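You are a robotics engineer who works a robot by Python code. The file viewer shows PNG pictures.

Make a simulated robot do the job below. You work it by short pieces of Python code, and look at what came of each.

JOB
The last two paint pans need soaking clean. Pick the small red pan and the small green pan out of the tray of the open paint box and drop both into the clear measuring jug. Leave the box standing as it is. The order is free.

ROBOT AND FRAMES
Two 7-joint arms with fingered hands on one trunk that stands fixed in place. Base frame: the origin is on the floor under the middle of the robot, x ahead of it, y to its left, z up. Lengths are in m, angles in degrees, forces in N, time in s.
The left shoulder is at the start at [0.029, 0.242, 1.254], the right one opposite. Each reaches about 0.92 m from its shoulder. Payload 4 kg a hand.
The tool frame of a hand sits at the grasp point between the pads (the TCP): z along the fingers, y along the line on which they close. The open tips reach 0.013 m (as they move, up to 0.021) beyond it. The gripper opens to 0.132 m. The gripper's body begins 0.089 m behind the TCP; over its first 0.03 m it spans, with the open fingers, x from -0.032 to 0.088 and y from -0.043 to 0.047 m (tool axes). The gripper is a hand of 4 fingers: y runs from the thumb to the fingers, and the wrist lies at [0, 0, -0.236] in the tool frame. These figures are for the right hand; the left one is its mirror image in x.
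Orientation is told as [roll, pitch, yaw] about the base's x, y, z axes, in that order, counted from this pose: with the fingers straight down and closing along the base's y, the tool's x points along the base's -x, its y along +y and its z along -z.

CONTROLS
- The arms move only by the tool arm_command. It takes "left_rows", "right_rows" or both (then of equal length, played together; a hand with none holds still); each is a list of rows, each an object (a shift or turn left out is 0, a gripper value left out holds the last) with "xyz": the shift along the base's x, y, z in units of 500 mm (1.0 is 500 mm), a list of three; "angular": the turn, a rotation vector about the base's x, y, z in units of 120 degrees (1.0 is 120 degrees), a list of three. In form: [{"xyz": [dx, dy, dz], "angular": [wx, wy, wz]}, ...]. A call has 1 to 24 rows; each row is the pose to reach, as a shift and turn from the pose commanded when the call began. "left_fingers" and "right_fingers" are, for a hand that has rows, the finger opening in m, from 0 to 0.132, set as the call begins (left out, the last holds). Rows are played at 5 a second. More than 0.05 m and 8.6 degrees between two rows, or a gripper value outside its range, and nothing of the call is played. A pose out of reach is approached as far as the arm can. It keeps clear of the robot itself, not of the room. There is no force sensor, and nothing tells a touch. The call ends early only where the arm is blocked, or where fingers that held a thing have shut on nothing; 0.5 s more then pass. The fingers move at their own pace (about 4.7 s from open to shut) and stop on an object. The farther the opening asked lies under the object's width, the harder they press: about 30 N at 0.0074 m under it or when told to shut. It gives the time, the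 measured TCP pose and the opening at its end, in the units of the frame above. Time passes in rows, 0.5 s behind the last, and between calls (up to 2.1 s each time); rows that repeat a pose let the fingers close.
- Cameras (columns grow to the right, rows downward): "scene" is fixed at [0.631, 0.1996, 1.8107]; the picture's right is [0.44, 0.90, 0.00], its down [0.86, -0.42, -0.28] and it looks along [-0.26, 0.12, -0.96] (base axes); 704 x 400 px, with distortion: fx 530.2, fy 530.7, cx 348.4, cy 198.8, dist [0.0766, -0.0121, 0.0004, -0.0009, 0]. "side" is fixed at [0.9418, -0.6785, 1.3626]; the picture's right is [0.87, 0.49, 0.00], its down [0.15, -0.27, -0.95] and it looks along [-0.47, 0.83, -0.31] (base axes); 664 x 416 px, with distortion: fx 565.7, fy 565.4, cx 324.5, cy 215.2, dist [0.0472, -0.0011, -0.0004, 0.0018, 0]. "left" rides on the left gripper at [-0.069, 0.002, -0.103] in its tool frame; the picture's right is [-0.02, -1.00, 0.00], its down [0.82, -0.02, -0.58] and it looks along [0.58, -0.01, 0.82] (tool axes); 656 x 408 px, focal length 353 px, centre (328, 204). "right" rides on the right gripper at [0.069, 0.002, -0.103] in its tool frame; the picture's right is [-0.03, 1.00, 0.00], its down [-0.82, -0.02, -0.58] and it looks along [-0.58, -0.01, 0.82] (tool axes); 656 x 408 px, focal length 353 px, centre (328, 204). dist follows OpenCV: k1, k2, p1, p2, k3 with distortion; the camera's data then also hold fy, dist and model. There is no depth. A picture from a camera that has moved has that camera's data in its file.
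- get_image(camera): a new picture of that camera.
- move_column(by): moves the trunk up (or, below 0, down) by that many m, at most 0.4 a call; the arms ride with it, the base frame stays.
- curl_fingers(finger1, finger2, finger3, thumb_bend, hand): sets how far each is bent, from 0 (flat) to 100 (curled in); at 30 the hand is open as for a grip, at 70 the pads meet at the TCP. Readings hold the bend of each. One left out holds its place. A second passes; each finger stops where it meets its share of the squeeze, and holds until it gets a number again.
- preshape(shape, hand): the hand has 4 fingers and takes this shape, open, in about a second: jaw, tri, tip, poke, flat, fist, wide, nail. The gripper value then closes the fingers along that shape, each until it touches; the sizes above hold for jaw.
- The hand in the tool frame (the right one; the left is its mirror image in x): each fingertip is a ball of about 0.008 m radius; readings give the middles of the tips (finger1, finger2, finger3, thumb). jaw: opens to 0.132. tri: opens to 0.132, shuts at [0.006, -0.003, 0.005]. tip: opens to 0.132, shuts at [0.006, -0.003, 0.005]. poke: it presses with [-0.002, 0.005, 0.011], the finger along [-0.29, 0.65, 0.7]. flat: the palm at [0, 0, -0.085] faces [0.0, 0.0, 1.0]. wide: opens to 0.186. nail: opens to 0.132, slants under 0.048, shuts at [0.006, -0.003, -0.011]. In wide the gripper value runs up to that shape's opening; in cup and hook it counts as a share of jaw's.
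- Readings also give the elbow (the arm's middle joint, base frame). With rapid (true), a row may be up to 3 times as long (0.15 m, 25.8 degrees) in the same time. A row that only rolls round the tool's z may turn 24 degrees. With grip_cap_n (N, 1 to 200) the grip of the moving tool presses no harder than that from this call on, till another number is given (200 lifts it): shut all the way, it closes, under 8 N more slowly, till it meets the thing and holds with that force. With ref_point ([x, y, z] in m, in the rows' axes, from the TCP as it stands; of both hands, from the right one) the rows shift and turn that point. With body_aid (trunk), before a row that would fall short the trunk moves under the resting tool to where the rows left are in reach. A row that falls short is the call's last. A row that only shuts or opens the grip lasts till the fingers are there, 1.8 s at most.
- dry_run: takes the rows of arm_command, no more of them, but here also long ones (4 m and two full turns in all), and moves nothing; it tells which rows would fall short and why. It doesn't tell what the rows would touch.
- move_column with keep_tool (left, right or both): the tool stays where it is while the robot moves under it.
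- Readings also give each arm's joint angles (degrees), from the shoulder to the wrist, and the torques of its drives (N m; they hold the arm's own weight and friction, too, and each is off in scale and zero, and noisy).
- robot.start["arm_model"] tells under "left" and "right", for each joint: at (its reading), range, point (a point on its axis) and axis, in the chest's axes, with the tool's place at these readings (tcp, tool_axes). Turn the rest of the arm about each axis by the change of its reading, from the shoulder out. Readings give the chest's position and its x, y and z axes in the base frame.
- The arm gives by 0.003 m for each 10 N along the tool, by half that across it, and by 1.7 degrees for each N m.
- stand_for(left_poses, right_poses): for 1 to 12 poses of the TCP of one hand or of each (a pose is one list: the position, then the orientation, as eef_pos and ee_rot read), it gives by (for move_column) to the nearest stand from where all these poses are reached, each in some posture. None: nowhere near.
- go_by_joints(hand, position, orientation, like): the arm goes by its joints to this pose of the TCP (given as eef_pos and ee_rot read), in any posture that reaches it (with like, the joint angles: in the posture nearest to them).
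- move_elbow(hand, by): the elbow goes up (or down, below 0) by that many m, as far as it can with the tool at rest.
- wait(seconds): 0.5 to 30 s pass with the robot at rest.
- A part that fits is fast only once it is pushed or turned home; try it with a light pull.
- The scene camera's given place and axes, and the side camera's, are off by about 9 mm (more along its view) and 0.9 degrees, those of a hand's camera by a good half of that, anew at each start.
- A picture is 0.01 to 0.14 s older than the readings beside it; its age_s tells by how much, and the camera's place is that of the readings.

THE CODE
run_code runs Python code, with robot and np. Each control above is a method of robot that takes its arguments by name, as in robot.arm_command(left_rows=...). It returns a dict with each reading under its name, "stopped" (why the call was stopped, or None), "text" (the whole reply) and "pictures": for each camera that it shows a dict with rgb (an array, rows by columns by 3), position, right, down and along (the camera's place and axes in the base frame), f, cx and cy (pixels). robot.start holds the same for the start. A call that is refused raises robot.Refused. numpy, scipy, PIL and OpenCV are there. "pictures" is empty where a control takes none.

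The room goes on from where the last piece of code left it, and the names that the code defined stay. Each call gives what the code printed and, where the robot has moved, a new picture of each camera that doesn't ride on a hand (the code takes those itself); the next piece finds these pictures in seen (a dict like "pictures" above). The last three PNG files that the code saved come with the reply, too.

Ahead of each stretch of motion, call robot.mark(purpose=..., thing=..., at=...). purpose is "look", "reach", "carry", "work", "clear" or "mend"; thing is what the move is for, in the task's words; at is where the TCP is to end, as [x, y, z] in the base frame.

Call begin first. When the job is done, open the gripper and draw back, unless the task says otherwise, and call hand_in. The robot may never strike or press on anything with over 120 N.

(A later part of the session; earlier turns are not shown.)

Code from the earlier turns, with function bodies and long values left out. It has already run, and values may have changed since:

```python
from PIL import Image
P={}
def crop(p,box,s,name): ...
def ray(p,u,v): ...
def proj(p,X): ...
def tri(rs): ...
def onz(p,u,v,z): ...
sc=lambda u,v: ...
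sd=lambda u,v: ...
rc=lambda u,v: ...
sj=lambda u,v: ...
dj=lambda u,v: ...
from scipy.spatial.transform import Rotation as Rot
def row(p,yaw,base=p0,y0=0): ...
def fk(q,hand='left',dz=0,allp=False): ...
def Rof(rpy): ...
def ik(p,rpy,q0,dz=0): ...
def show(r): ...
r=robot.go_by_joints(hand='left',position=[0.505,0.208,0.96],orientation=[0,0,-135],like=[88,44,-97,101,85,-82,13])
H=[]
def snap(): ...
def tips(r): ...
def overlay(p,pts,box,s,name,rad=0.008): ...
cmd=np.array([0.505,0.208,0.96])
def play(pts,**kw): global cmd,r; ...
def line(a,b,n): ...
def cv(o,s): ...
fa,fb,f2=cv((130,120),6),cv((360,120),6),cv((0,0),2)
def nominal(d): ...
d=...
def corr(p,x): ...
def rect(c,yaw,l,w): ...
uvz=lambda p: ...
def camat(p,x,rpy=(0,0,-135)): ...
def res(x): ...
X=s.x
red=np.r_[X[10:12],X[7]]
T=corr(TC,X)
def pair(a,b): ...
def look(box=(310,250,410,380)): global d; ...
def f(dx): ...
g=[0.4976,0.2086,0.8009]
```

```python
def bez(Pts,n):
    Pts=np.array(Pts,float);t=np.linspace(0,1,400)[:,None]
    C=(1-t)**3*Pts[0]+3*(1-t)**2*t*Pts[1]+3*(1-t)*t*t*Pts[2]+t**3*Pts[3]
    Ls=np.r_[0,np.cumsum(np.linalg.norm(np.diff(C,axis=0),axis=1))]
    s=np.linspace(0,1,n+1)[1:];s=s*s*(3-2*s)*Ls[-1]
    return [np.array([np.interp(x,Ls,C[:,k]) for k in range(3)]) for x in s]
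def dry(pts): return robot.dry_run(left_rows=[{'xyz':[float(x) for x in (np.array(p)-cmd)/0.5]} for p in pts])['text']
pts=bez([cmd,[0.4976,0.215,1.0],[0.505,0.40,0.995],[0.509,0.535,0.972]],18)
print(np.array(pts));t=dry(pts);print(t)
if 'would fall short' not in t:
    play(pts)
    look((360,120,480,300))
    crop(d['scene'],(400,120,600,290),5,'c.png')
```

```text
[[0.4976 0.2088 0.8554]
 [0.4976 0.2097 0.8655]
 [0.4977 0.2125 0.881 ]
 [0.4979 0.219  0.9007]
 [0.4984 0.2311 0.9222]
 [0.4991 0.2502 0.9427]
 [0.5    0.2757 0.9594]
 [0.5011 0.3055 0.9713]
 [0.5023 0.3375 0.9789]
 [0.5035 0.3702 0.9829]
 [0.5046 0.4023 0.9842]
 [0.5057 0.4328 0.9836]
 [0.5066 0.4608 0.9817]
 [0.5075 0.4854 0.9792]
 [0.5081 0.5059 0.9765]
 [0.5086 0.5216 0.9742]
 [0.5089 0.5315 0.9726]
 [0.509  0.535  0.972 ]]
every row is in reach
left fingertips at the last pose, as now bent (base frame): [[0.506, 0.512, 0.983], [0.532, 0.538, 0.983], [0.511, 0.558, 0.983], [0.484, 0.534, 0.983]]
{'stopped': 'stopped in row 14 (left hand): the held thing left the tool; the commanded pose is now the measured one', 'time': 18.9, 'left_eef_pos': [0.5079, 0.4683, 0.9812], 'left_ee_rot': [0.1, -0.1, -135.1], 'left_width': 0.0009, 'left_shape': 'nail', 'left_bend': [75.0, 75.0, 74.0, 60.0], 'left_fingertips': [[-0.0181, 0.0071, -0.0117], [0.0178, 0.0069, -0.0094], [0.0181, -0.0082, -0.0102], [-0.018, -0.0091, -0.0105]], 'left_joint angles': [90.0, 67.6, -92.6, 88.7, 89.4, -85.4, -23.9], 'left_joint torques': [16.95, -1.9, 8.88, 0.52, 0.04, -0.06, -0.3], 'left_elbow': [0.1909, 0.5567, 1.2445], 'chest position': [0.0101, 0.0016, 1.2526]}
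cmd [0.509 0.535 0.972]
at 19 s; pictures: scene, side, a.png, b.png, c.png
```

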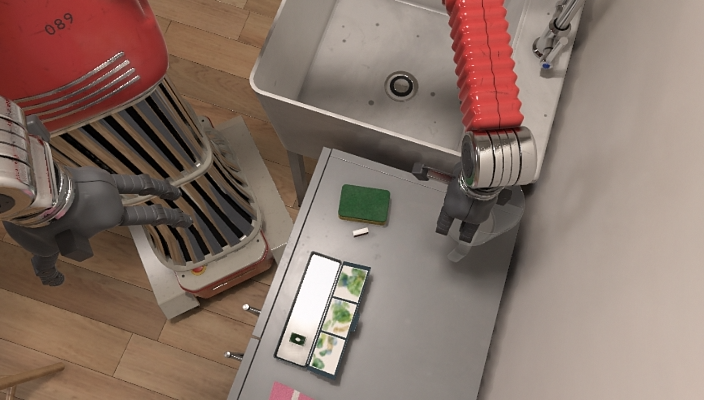

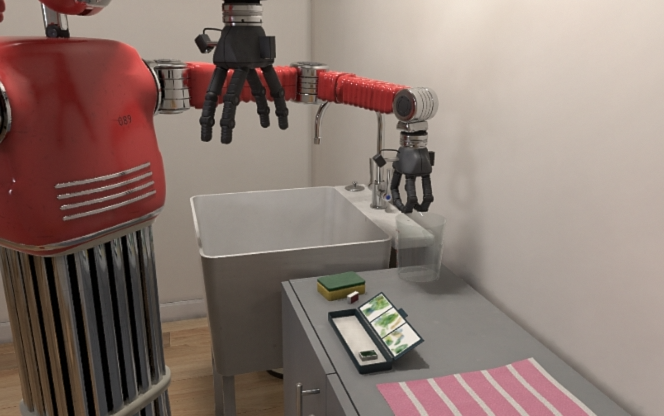

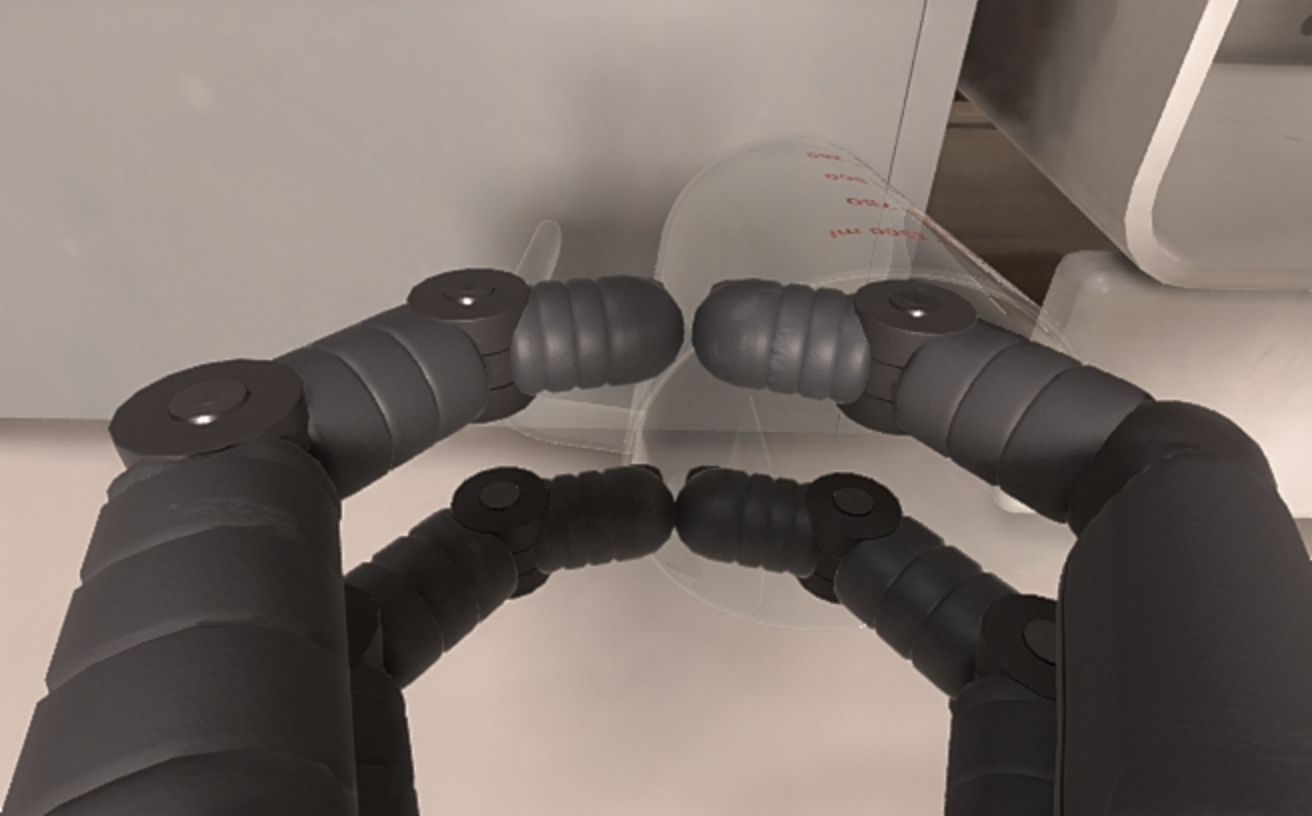

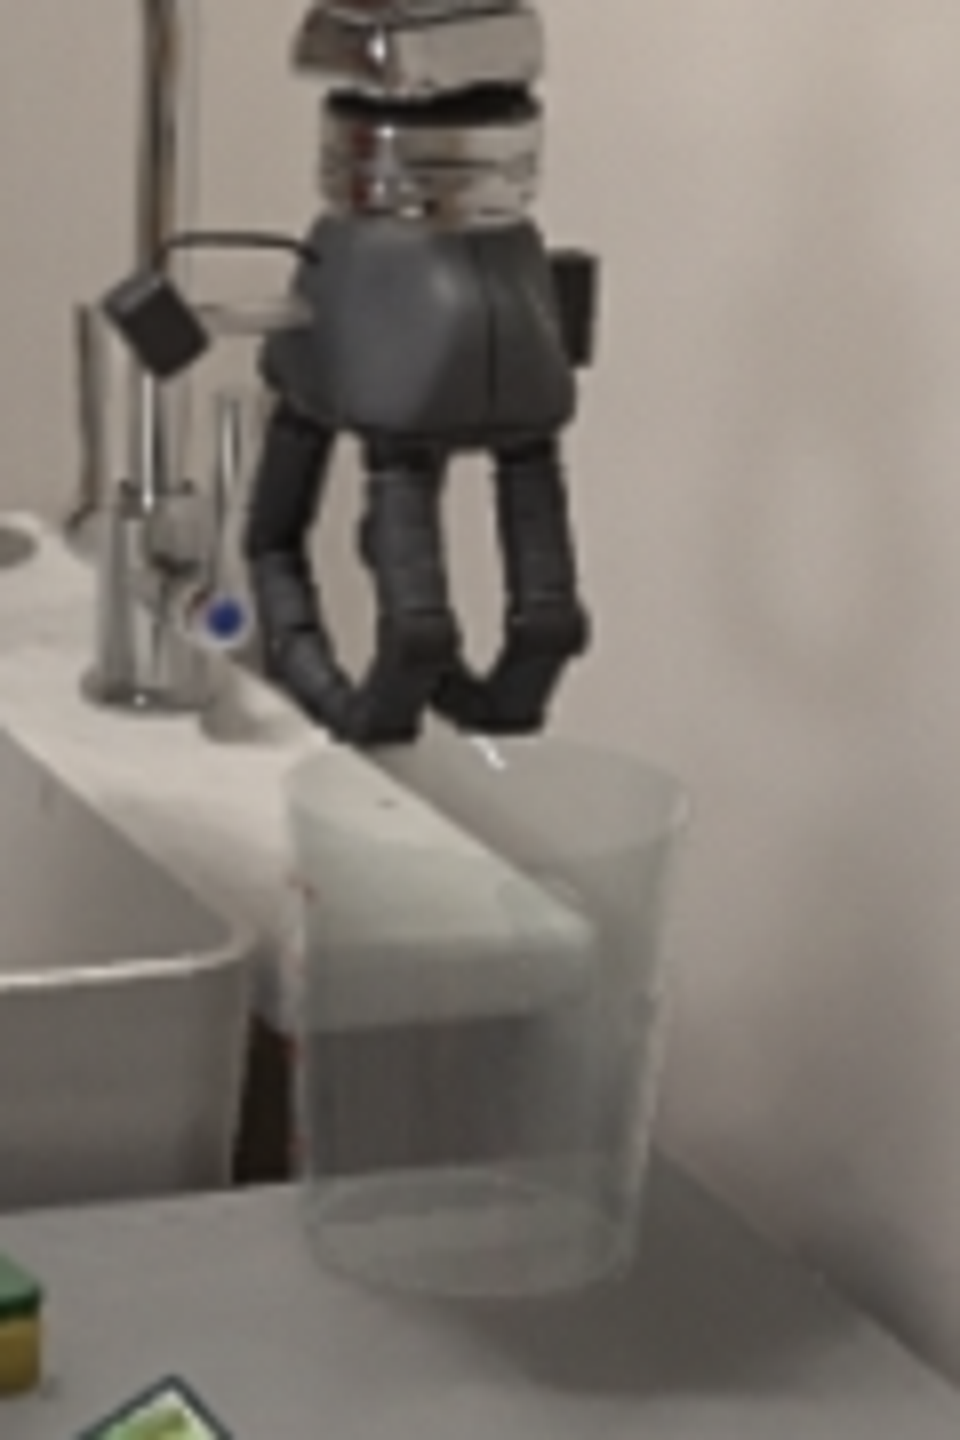

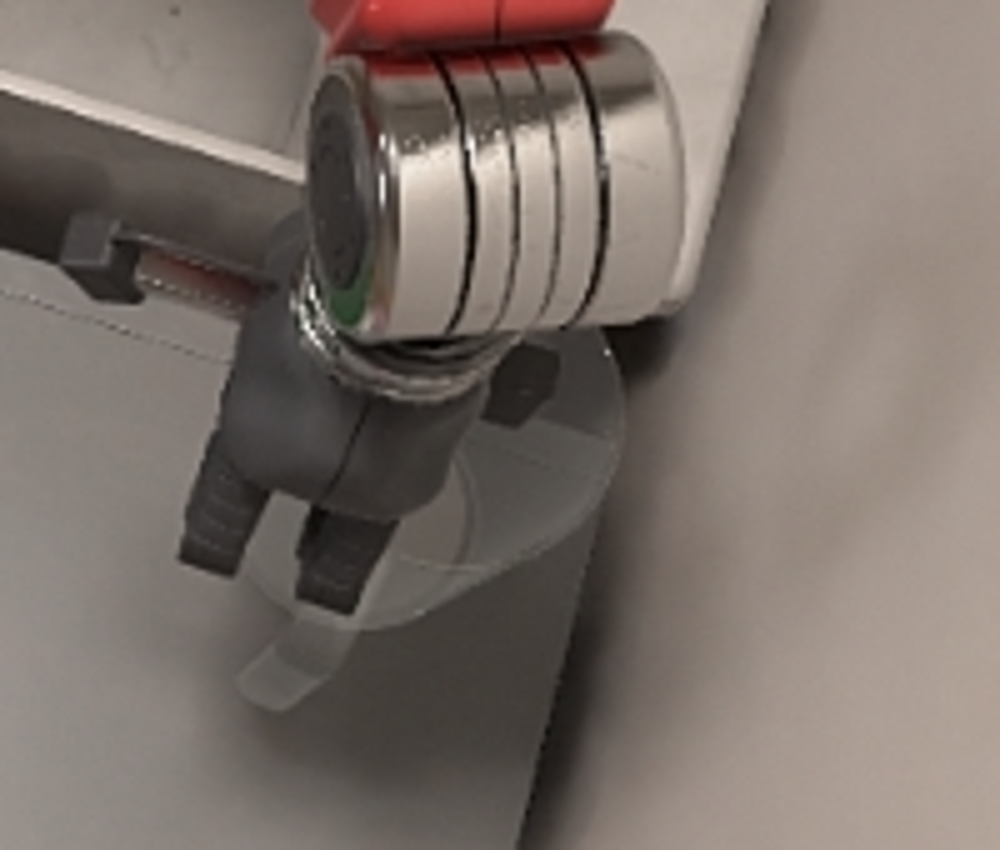

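```python
cmd=np.array(r['left_eef_pos'])
crop(d['scene'],(320,175,410,285),9,'a.png')
crop(d['side'],(310,262,400,332),11,'b.png')
crop(d['right'],(460,0,640,130),6,'c.png')
print(fk(r['left_joint angles'])[0])
for h in H: print(h['cmd'],h['r']['left_eef_pos'],fk(h['r']['left_joint angles'])[0])
```

```text
[0.507  0.4687 0.9845]
[0.505 0.208 0.96 ] [0.5071, 0.2076, 0.9589] [0.5048 0.2081 0.9612]
[0.505 0.213 0.875] [0.5063, 0.2124, 0.8741] [0.505  0.2132 0.8777]
[0.4976 0.2086 0.821 ] [0.4974, 0.2094, 0.8204] [0.4968 0.2095 0.8204]
[0.4976 0.2086 0.8017] [0.4993, 0.2088, 0.801] [0.4979 0.208  0.8031]
[0.4976 0.2086 0.8009] [0.4983, 0.2085, 0.7999] [0.4972 0.2092 0.8017]
[0.4976 0.2086 0.8519] [0.4971, 0.2097, 0.8515] [0.497  0.2097 0.8528]
[0.509 0.535 0.972] [0.5079, 0.4683, 0.9812] [0.507  0.4687 0.9845]
at 19 s; pictures: a.png, b.png, c.png
```

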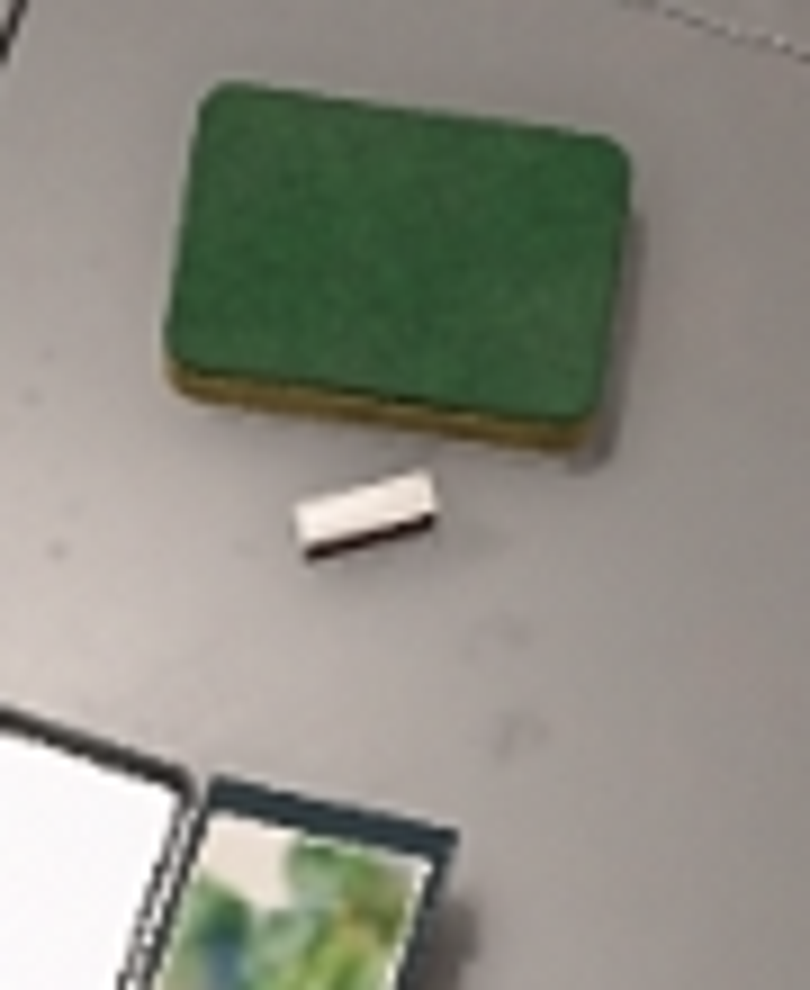

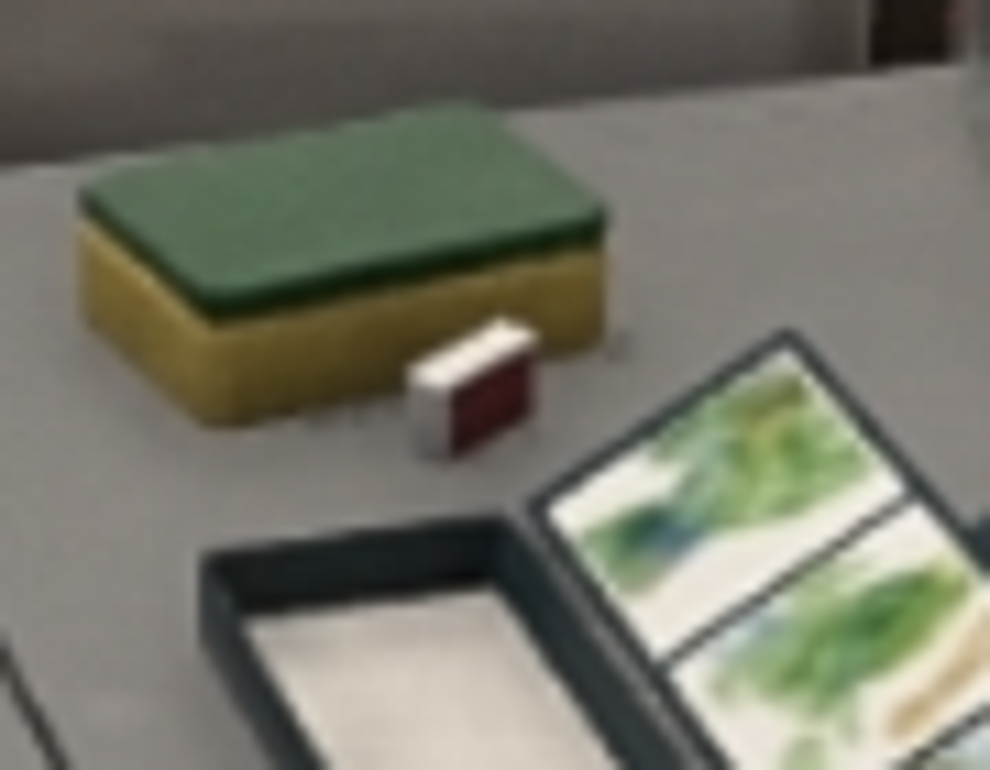

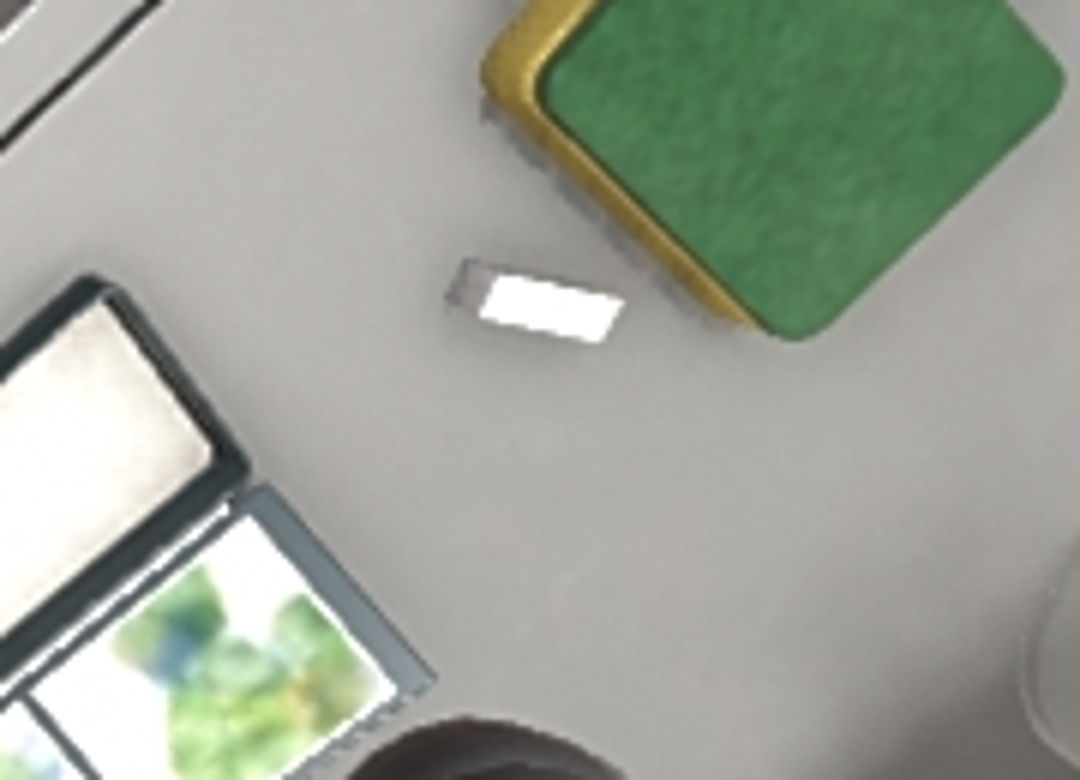

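```python
def redfit(im):
    a=im[165:260,300:390].astype(float);w=np.clip((a[...,0]-a[...,1]-15)/25,0,1)
    yy,xx=np.mgrid[:w.shape[0],:w.shape[1]];m=w.sum();cx=(w*xx).sum()/m;cy=(w*yy).sum()/m
    rows=[(y,(w[y]*xx[y]).sum()/w[y].sum(),w[y].sum()) for y in range(22,78)]
    rows=np.array(rows);return m,cx,cy,np.degrees(np.arctan(np.polyfit(rows[:,0],rows[:,1],1)[0])),rows[:,2].mean()
for i in (3,4,5): print(i,np.array(redfit(H[i]['left']['rgb'])))
im=np.hstack([H[i]['left']['rgb'][130:300,280:410] for i in (4,5)])
Image.fromarray(((im/255)**0.6*255).astype(np.uint8)).resize((260*6,170*6),Image.BICUBIC).save('a.png')
ks,kd,kr=cv((320,175),9),cv((310,262),11),cv((460,0),6)
redT=np.array([0.4977,0.2086,0.813])
bs=redT-onz(P['scene'],*sc(363,329),0.813);br=redT-onz(P['right'],*rc(900,190),0.813);bd=redT-onz(P['side'],*sd(336,465),0.813)
print(bs,br,bd)
print('pan scene',[onz(P['scene'],*ks(u),0.819)+bs for u in [(293,507),(428,468),(437,507),(303,546)]])
print('pan right',[onz(P['right'],*kr(u),0.819)+br for u in [(500,273),(626,298),(602,344),(478,317)]])
print('pan side',onz(P['side'],*kd((474,354)),0.819)+bd)
print('sponge',[onz(P['scene'],*ks(u),0.83)+bs for u in [(203,78),(636,137),(597,425),(158,364)]])
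print('lid',[onz(P['scene'],*ks(u),z)+bs for u,z in [((213,775),0.822),((460,830),0.85)]])
```

```text
3 [3447.68     39.3954   48.9042   -2.831    50.9943]
4 [3409.44     41.5721   49.6528   -5.6372   50.7471]
5 [3572.12     41.8096   48.5768   -6.7554   52.28  ]
[0.0015 0.0122 0.    ] [-0.0019  0.0018  0.    ] [-0.0021  0.0003  0.    ]
pan scene [array([0.4291, 0.319 , 0.819 ]), array([0.4341, 0.3487, 0.819 ]), array([0.4425, 0.3466, 0.819 ]), array([0.4376, 0.3172, 0.819 ])]
pan right [array([0.4323, 0.3195, 0.819 ]), array([0.4383, 0.3494, 0.819 ]), array([0.448 , 0.3474, 0.819 ]), array([0.4414, 0.3175, 0.819 ])]
pan side [0.4366 0.3339 0.819 ]
sponge [array([0.3376, 0.3421, 0.83  ]), array([0.3905, 0.4201, 0.83  ]), array([0.4436, 0.3835, 0.83  ]), array([0.3909, 0.3057, 0.83  ])]
lid [array([0.4737, 0.2785, 0.822 ]), array([0.5102, 0.3166, 0.85  ])]
at 19 s; pictures: a.png
```

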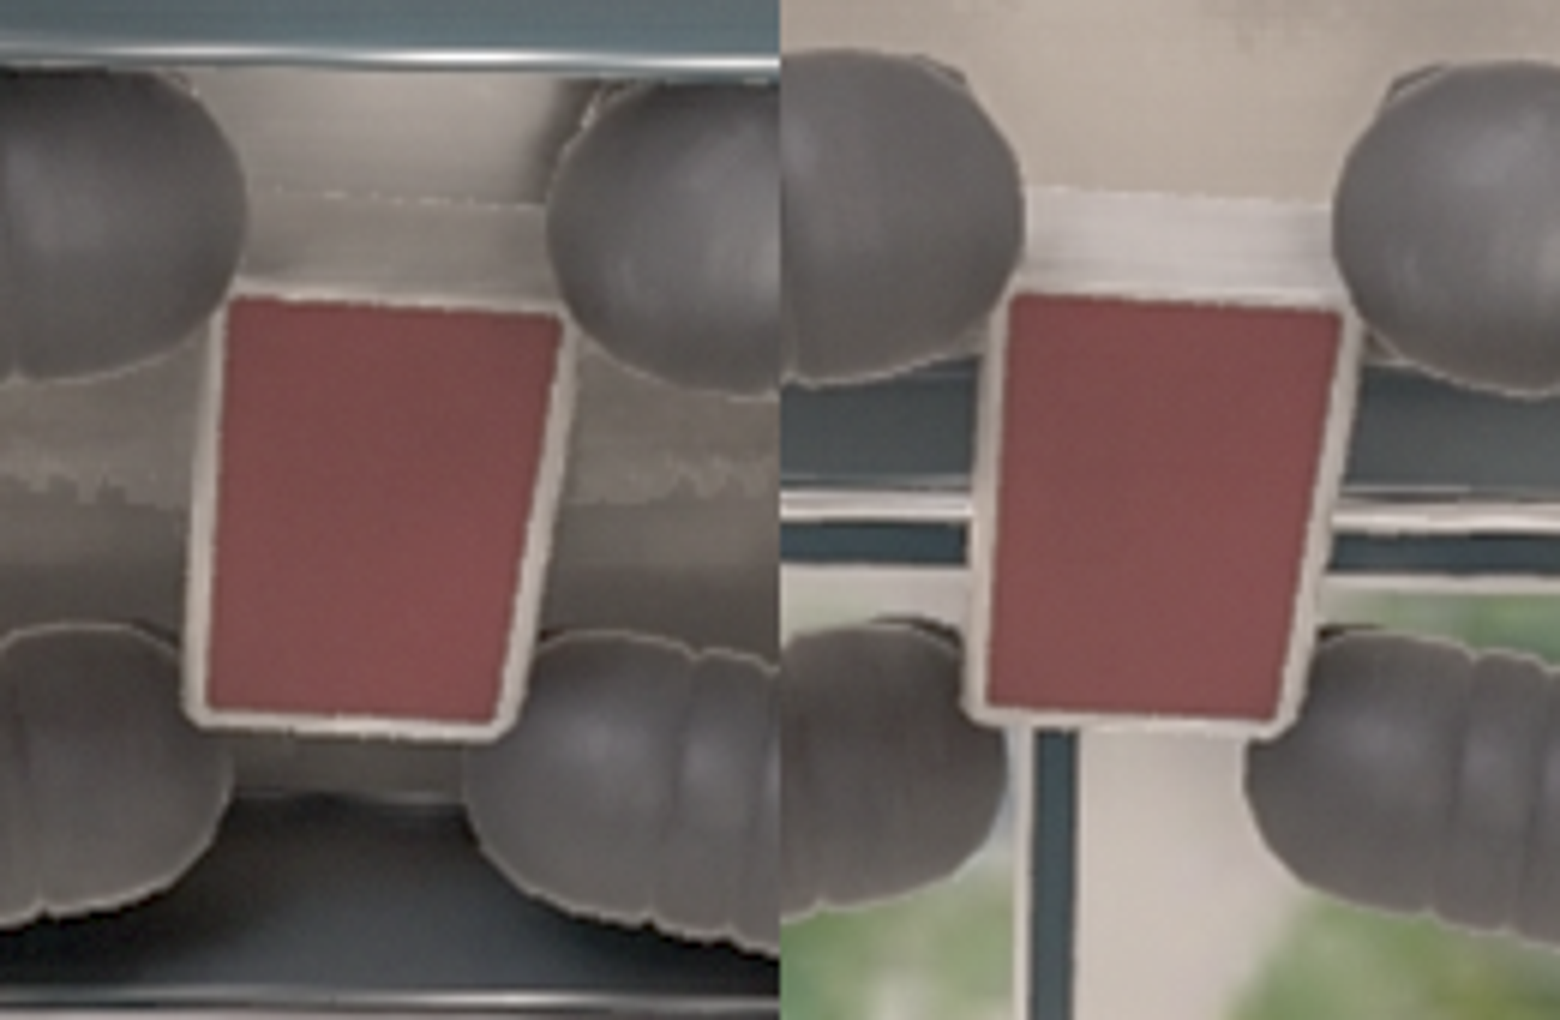

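```python
cmd=np.array([0.5072,0.4683,0.982]);cR=Rof([0,0,-135.1])
def mkrows(pts,Rs=None):
    return [{'xyz':[float(x) for x in (np.array(p)-cmd)/0.5],'angular':[0.,0.,0.] if Rs is None else [float(x) for x in Rot.from_matrix(Rs[i]@cR.T).as_rotvec(degrees=True)/120]} for i,p in enumerate(pts)]
def play(pts,Rs=None,**kw):
    global cmd,cR,r
    r=robot.arm_command(left_rows=mkrows(pts,Rs),**kw)
    if r['stopped']: cmd=np.array(r['left_eef_pos']);cR=Rof(r['left_ee_rot'])
    else:
        cmd=np.array(pts[-1],float)
        if Rs is not None: cR=Rs[-1]
    show(r);print('cmd',cmd);return r
def dry(pts,Rs=None): return robot.dry_run(left_rows=mkrows(pts,Rs))['text']
def turn(R1,n):
    v=Rot.from_matrix(R1@cR.T).as_rotvec();s=np.linspace(0,1,n+1)[1:];s=s*s*(3-2*s)
    return [Rot.from_rotvec(v*t).as_matrix()@cR for t in s]
robot.mark(purpose='mend',thing='small red pan',at=[0.433,0.310,0.816])
r=robot.preshape(shape='jaw',hand='left');show(r)
pts=bez([cmd,[0.475,0.39,0.987],[0.433,0.31,0.96],[0.433,0.310,0.860]],19);Rs=turn(Rof([0,0,-101]),19)
t=dry(pts,Rs);print(t)
if 'would fall short' not in t:
    play(pts,Rs,left_fingers=0.018,grip_cap_n=10)
    look((300,220,400,340));crop(d['right'],(460,0,656,150),6,'c.png')
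```

```text
{'stopped': None, 'time': 19.9, 'left_eef_pos': [0.5079, 0.4679, 0.9809], 'left_ee_rot': [0.0, 0.2, -135.0], 'left_width': 0.1247, 'left_shape': 'jaw', 'left_bend': [31.0, 31.0, 31.0, 33.0], 'left_fingertips': [[-0.0181, 0.0725, 0.0067], [0.0181, 0.072, 0.0058], [0.0172, -0.0718, 0.0068], [-0.0178, -0.0724, 0.0058]], 'left_joint angles': [90.0, 67.6, -92.6, 88.8, 89.2, -85.4, -23.7], 'left_joint torques': [17.38, -0.53, 8.7, 0.29, 0.15, -0.07, -0.33], 'left_elbow': [0.1909, 0.5567, 1.2445], 'chest position': [0.0103, 0.0011, 1.2526]}
every row is in reach
left fingertips at the last pose, as now bent (base frame): [[0.502, 0.279, 0.853], [0.509, 0.314, 0.853], [0.365, 0.342, 0.853], [0.359, 0.306, 0.853]]
{'stopped': None, 'time': 24.2, 'left_eef_pos': [0.4341, 0.3101, 0.8586], 'left_ee_rot': [-0.2, 0.2, -101.1], 'left_width': 0.0182, 'left_shape': 'jaw', 'left_bend': [65.0, 65.0, 65.0, 64.0], 'left_fingertips': [[-0.0176, 0.0174, 0.005], [0.0188, 0.0176, 0.0046], [0.0187, -0.0154, 0.0058], [-0.0183, -0.0181, 0.0056]], 'left_joint angles': [77.9, 61.1, -98.2, 110.8, 75.8, -73.6, 41.2], 'left_joint torques': [16.07, 1.17, 7.85, 1.45, 0.02, 0.07, -0.31], 'left_elbow': [0.2178, 0.5352, 1.2003], 'chest position': [0.0103, 0.0001, 1.2493]}
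cmd [0.433 0.31  0.86 ]
at 24 s; pictures: scene, side, a.png, b.png, c.png
```

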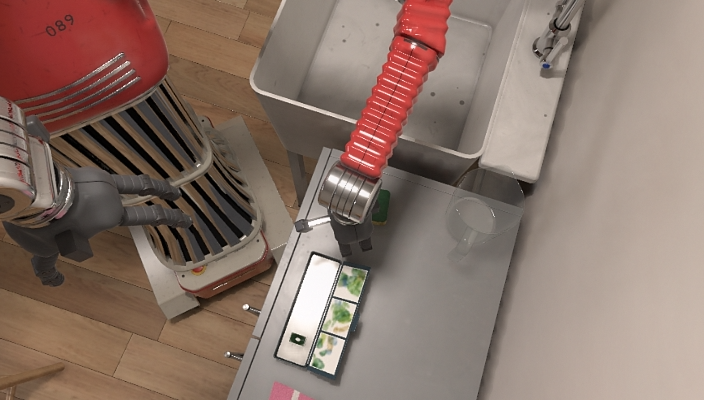

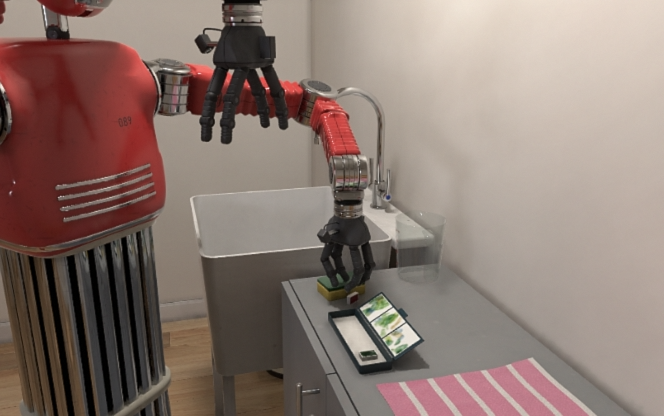

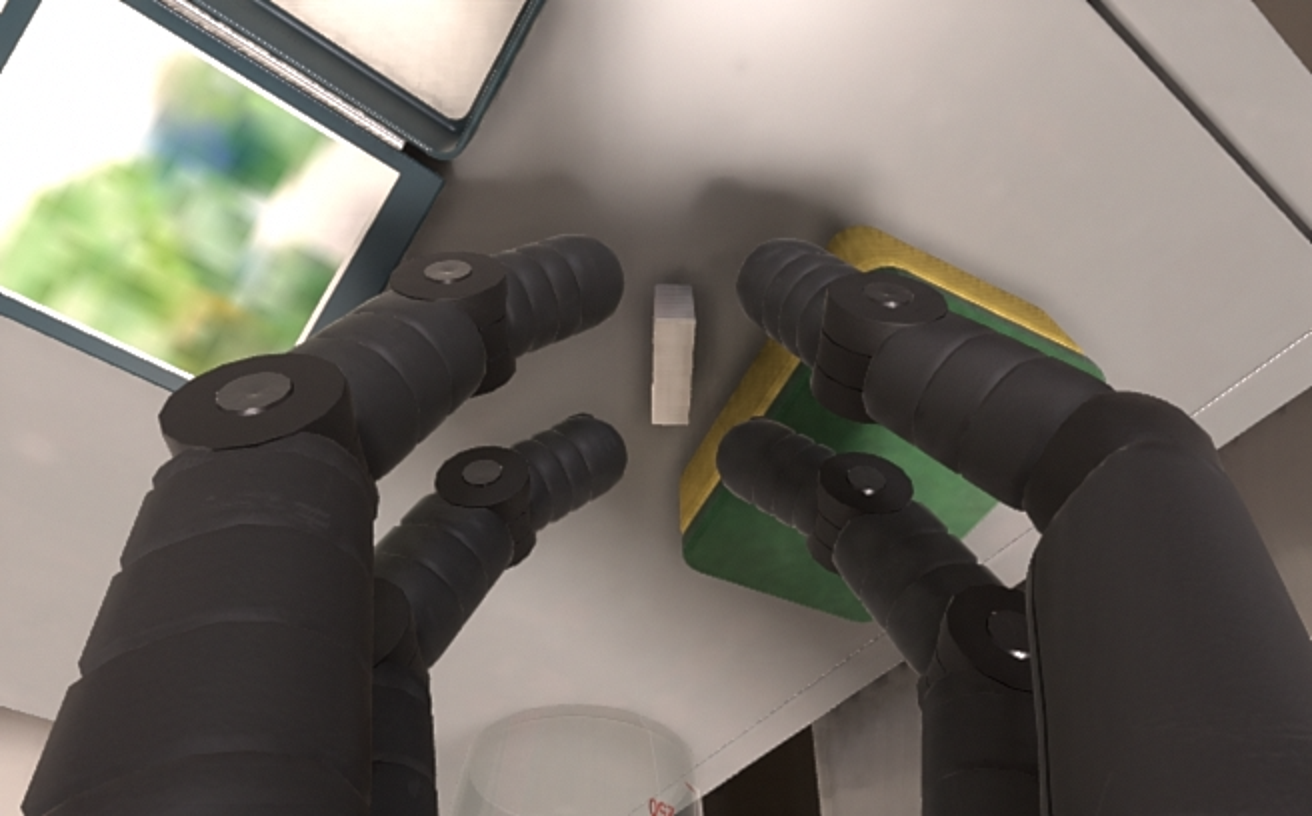

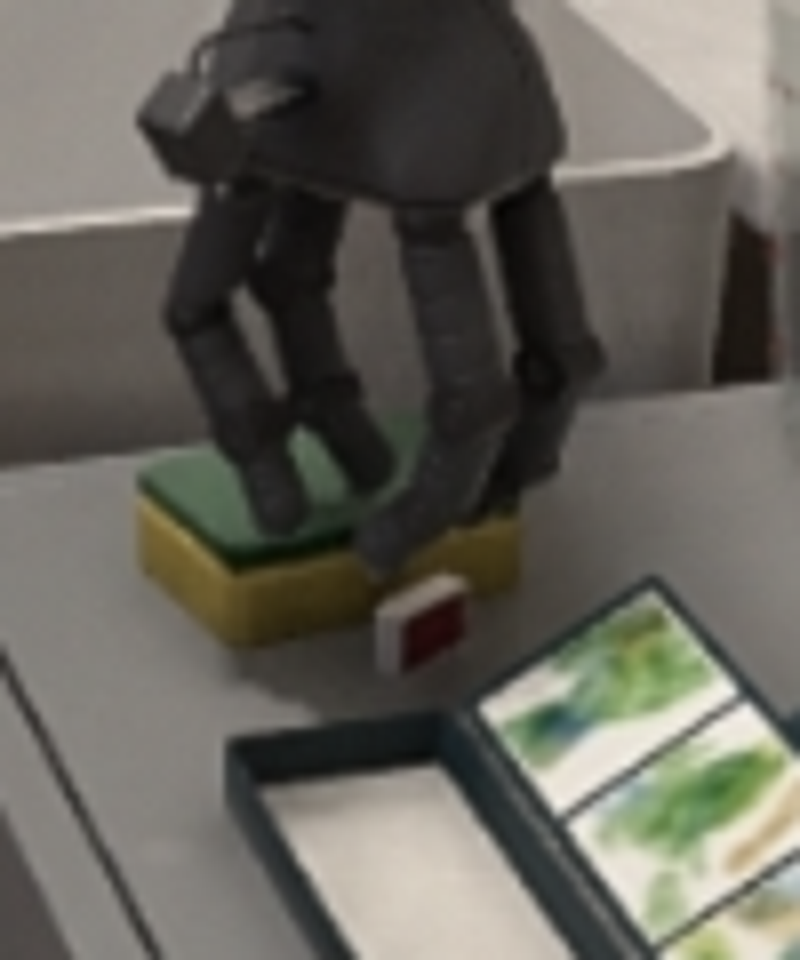

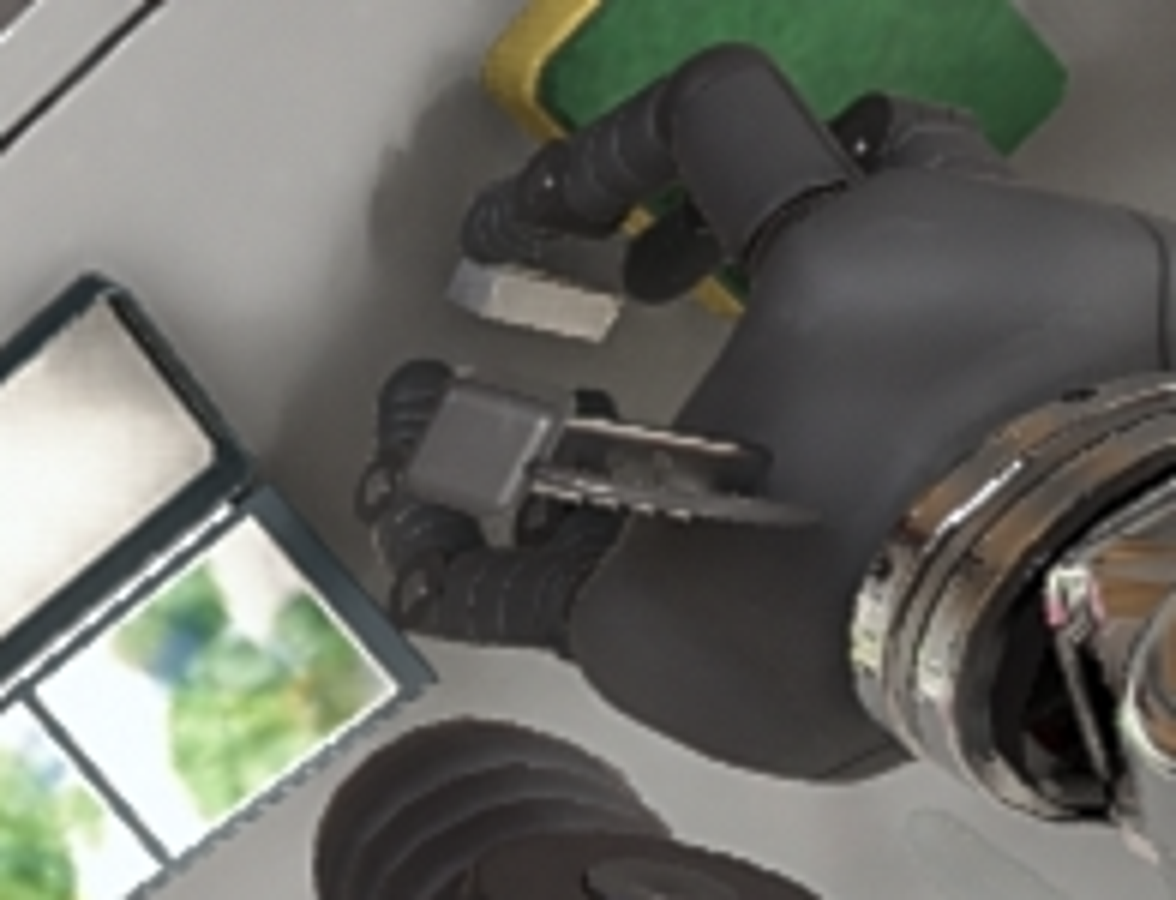

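```python
L=camat(cmd,X,(0,0,-101))
tl=lambda p:cR.T@(p-cmd)
Q=np.array([onz(L,*f2(u),0.819) for u in [(652.5,317),(695.5,318),(689,424.5),(651.5,423.5)]]);print(Q,Q.mean(0),[tl(q) for q in Q])
print('foot',tl(onz(L,*f2((673,284)),0.80)))
sp_b=[onz(L,*f2(u),0.80) for u in [(769,340),(700,445)]];print('sponge bottom edge',sp_b,[tl(q) for q in sp_b])
for z in (0.826,0.83,0.834): print('top edge',z,[tl(onz(L,*f2(u),z)) for u in [(800,365),(700,510)]])
print('knuckle',pair(f2((449,277)),f2((482,478))),'mid',f2((255,402)))
for nm,u,x in [('f1 mid',(255,402),-0.029),('f3 dist',(866,482),0.008),('f3 mid',(1005,642),0.007),('th dist',(888,301),-0.028)]:
    o,dd=ray(T,*f2(u));print(nm,o+dd*(x-o[0])/dd[0])
```

```text
[[0.4382 0.3152 0.819 ]
 [0.4287 0.3171 0.819 ]
 [0.4344 0.3463 0.819 ]
 [0.4436 0.3444 0.819 ]] [0.4362 0.3307 0.819 ] [array([0.0061, 0.0042, 0.041 ]), array([ 0.0061, -0.0056,  0.041 ]), array([ 0.0359, -0.0056,  0.041 ]), array([0.0358, 0.0038, 0.041 ])]
foot [ 0.0066 -0.0008  0.06  ]
sponge bottom edge [array([0.4111, 0.3365, 0.8   ]), array([0.4336, 0.3678, 0.8   ])] [array([ 0.0218, -0.0265,  0.06  ]), array([ 0.0568, -0.0104,  0.06  ])]
top edge 0.826 [array([ 0.0138, -0.0292,  0.034 ]), array([ 0.0582, -0.0092,  0.034 ])]
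top edge 0.83 [array([ 0.0114, -0.0282,  0.03  ]), array([ 0.0545, -0.0088,  0.03  ])]
top edge 0.834 [array([ 0.009 , -0.0272,  0.026 ]), array([ 0.0508, -0.0084,  0.026 ])]
knuckle (array([-0.0088,  0.0322, -0.0124]), [0.0001, 0.0001]) mid (127.25, 200.75)
f1 mid [-0.029   0.0421 -0.0467]
f3 dist [ 0.008  -0.0316 -0.013 ]
f3 mid [ 0.007  -0.0413 -0.0451]
th dist [-0.028  -0.0259 -0.0196]
at 24 s; pictures: none, as the robot has not moved
```

```python
redC=Q.mean(0);ax=(Q[2]+Q[3]-Q[0]-Q[1]);ax/=np.linalg.norm(ax);print(np.degrees(np.arctan2(ax[1],ax[0])))
lat=np.array([ax[1],-ax[0],0])
Rg=Rof([0,0,-195.5])
gp=redC+lat*0.0007;gp[2]=0.8125
tcp=gp-Rg@[-0.018,0,0.005];print('tcp',tcp)
trayc=onz(L,*f2((456,156)),0.819);traye=onz(L,*f2((546,0)),0.819);lidc=onz(L,*f2((444,181)),0.823)
print('tray corner',trayc,traye,'lid corner',lidc)
lidtop=np.array([0.5135,0.3185,0.848])
def dseg(p,a,b):
    t=np.clip((p-a)@(b-a)/((b-a)@(b-a)),0,1);return np.linalg.norm(p-a-t*(b-a))
sa,sb=[onz(L,*f2(u),0.824) for u in [(800,365),(684,533)]];sa[2]=sb[2]=0.829;print(sa,sb)
for nm,x,s in [('f1',-.018,1),('f2',.018,1),('f3',.018,-1),('th',-.018,-1)]:
    for part,(y,z) in [('ball',(0.027,0.005)),('kn',(0.040,-0.014)),('mid',(0.047,-0.047))]:
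        p=tcp+Rg@[x,s*y,z];print(nm,part,p,'sponge',round(dseg(p,sa,sb),4),'tray',round(dseg(p,trayc,traye),4),'lid',round(dseg(p,lidc,lidtop),4))
```

```text
79.26078417716101
tcp [0.4543 0.3258 0.8175]
tray corner [0.4705 0.2736 0.819 ] [0.446  0.2506 0.819 ] lid corner [0.4731 0.277  0.823 ]
[0.4067 0.3304 0.829 ] [0.4406 0.3784 0.829 ]
f1 ball [0.4297 0.3046 0.8125] sponge 0.0383 tray 0.0509 lid 0.0525
f1 kn [0.4262 0.2921 0.8315] sponge 0.0431 tray 0.0455 lid 0.05
f1 mid [0.4244 0.2853 0.8645] sponge 0.06 tray 0.0607 lid 0.0646
f2 ball [0.4644 0.295  0.8125] sponge 0.0695 tray 0.0231 lid 0.0225
f2 kn [0.4609 0.2824 0.8315] sponge 0.0724 tray 0.018 lid 0.0158
f2 mid [0.4591 0.2757 0.8645] sponge 0.0836 tray 0.0464 lid 0.0433
f3 ball [0.4788 0.347  0.8125] sponge 0.052 tray 0.0741 lid 0.0545
f3 kn [0.4823 0.3595 0.8315] sponge 0.0458 tray 0.0876 lid 0.0541
f3 mid [0.4842 0.3663 0.8645] sponge 0.0575 tray 0.1041 lid 0.0584
th ball [0.4441 0.3566 0.8125] sponge 0.0226 tray 0.0873 lid 0.0801
th kn [0.4476 0.3692 0.8315] sponge 0.0113 tray 0.099 lid 0.0833
th mid [0.4495 0.3759 0.8645] sponge 0.0367 tray 0.1139 lid 0.0876
at 24 s; pictures: none, as the robot has not moved
```

```python
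def trap(n,k=2):
    w=np.minimum(np.minimum(np.arange(1,n+1),np.arange(n,0,-1)),k+0.0);return np.cumsum(w)/w.sum()
def seg(p1,R1,s):
    v=Rot.from_matrix(R1@cR.T).as_rotvec()
    return [cmd+(np.array(p1)-cmd)*t for t in s],[Rot.from_rotvec(v*t).as_matrix()@cR for t in s]
robot.mark(purpose='mend',thing='small red pan',at=[float(x) for x in tcp])
pts,Rs=seg([tcp[0],tcp[1],0.853],Rg,trap(13))
t=dry(pts,Rs);print(t)
if 'would fall short' not in t:
    play(pts,Rs,left_fingers=0.038)
    look((300,220,400,340));crop(d['right'],(460,0,656,150),6,'c.png')
```

```text
every row is in reach
left fingertips at the last pose, as now bent (base frame): [[0.433, 0.315, 0.847], [0.468, 0.305, 0.847], [0.476, 0.337, 0.847], [0.442, 0.347, 0.847]]
{'stopped': None, 'time': 27.3, 'left_eef_pos': [0.454, 0.3256, 0.8506], 'left_ee_rot': [0.0, -0.1, 164.6], 'left_width': 0.0377, 'left_shape': 'jaw', 'left_bend': [58.0, 59.0, 59.0, 59.0], 'left_fingertips': [[-0.018, 0.0274, 0.0048], [0.0184, 0.0275, 0.005], [0.0177, -0.0275, 0.0048], [-0.0184, -0.0273, 0.0048]], 'left_joint angles': [80.7, 59.9, -102.3, 105.4, 78.1, -70.4, -57.2], 'left_joint torques': [17.8, 1.68, 8.1, 1.53, 0.15, -0.2, -0.3], 'left_elbow': [0.2261, 0.5328, 1.206], 'chest position': [0.0092, -0.0003, 1.2519]}
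cmd [0.4543 0.3258 0.853 ]
at 27 s; pictures: scene, side, a.png, b.png, c.png
```

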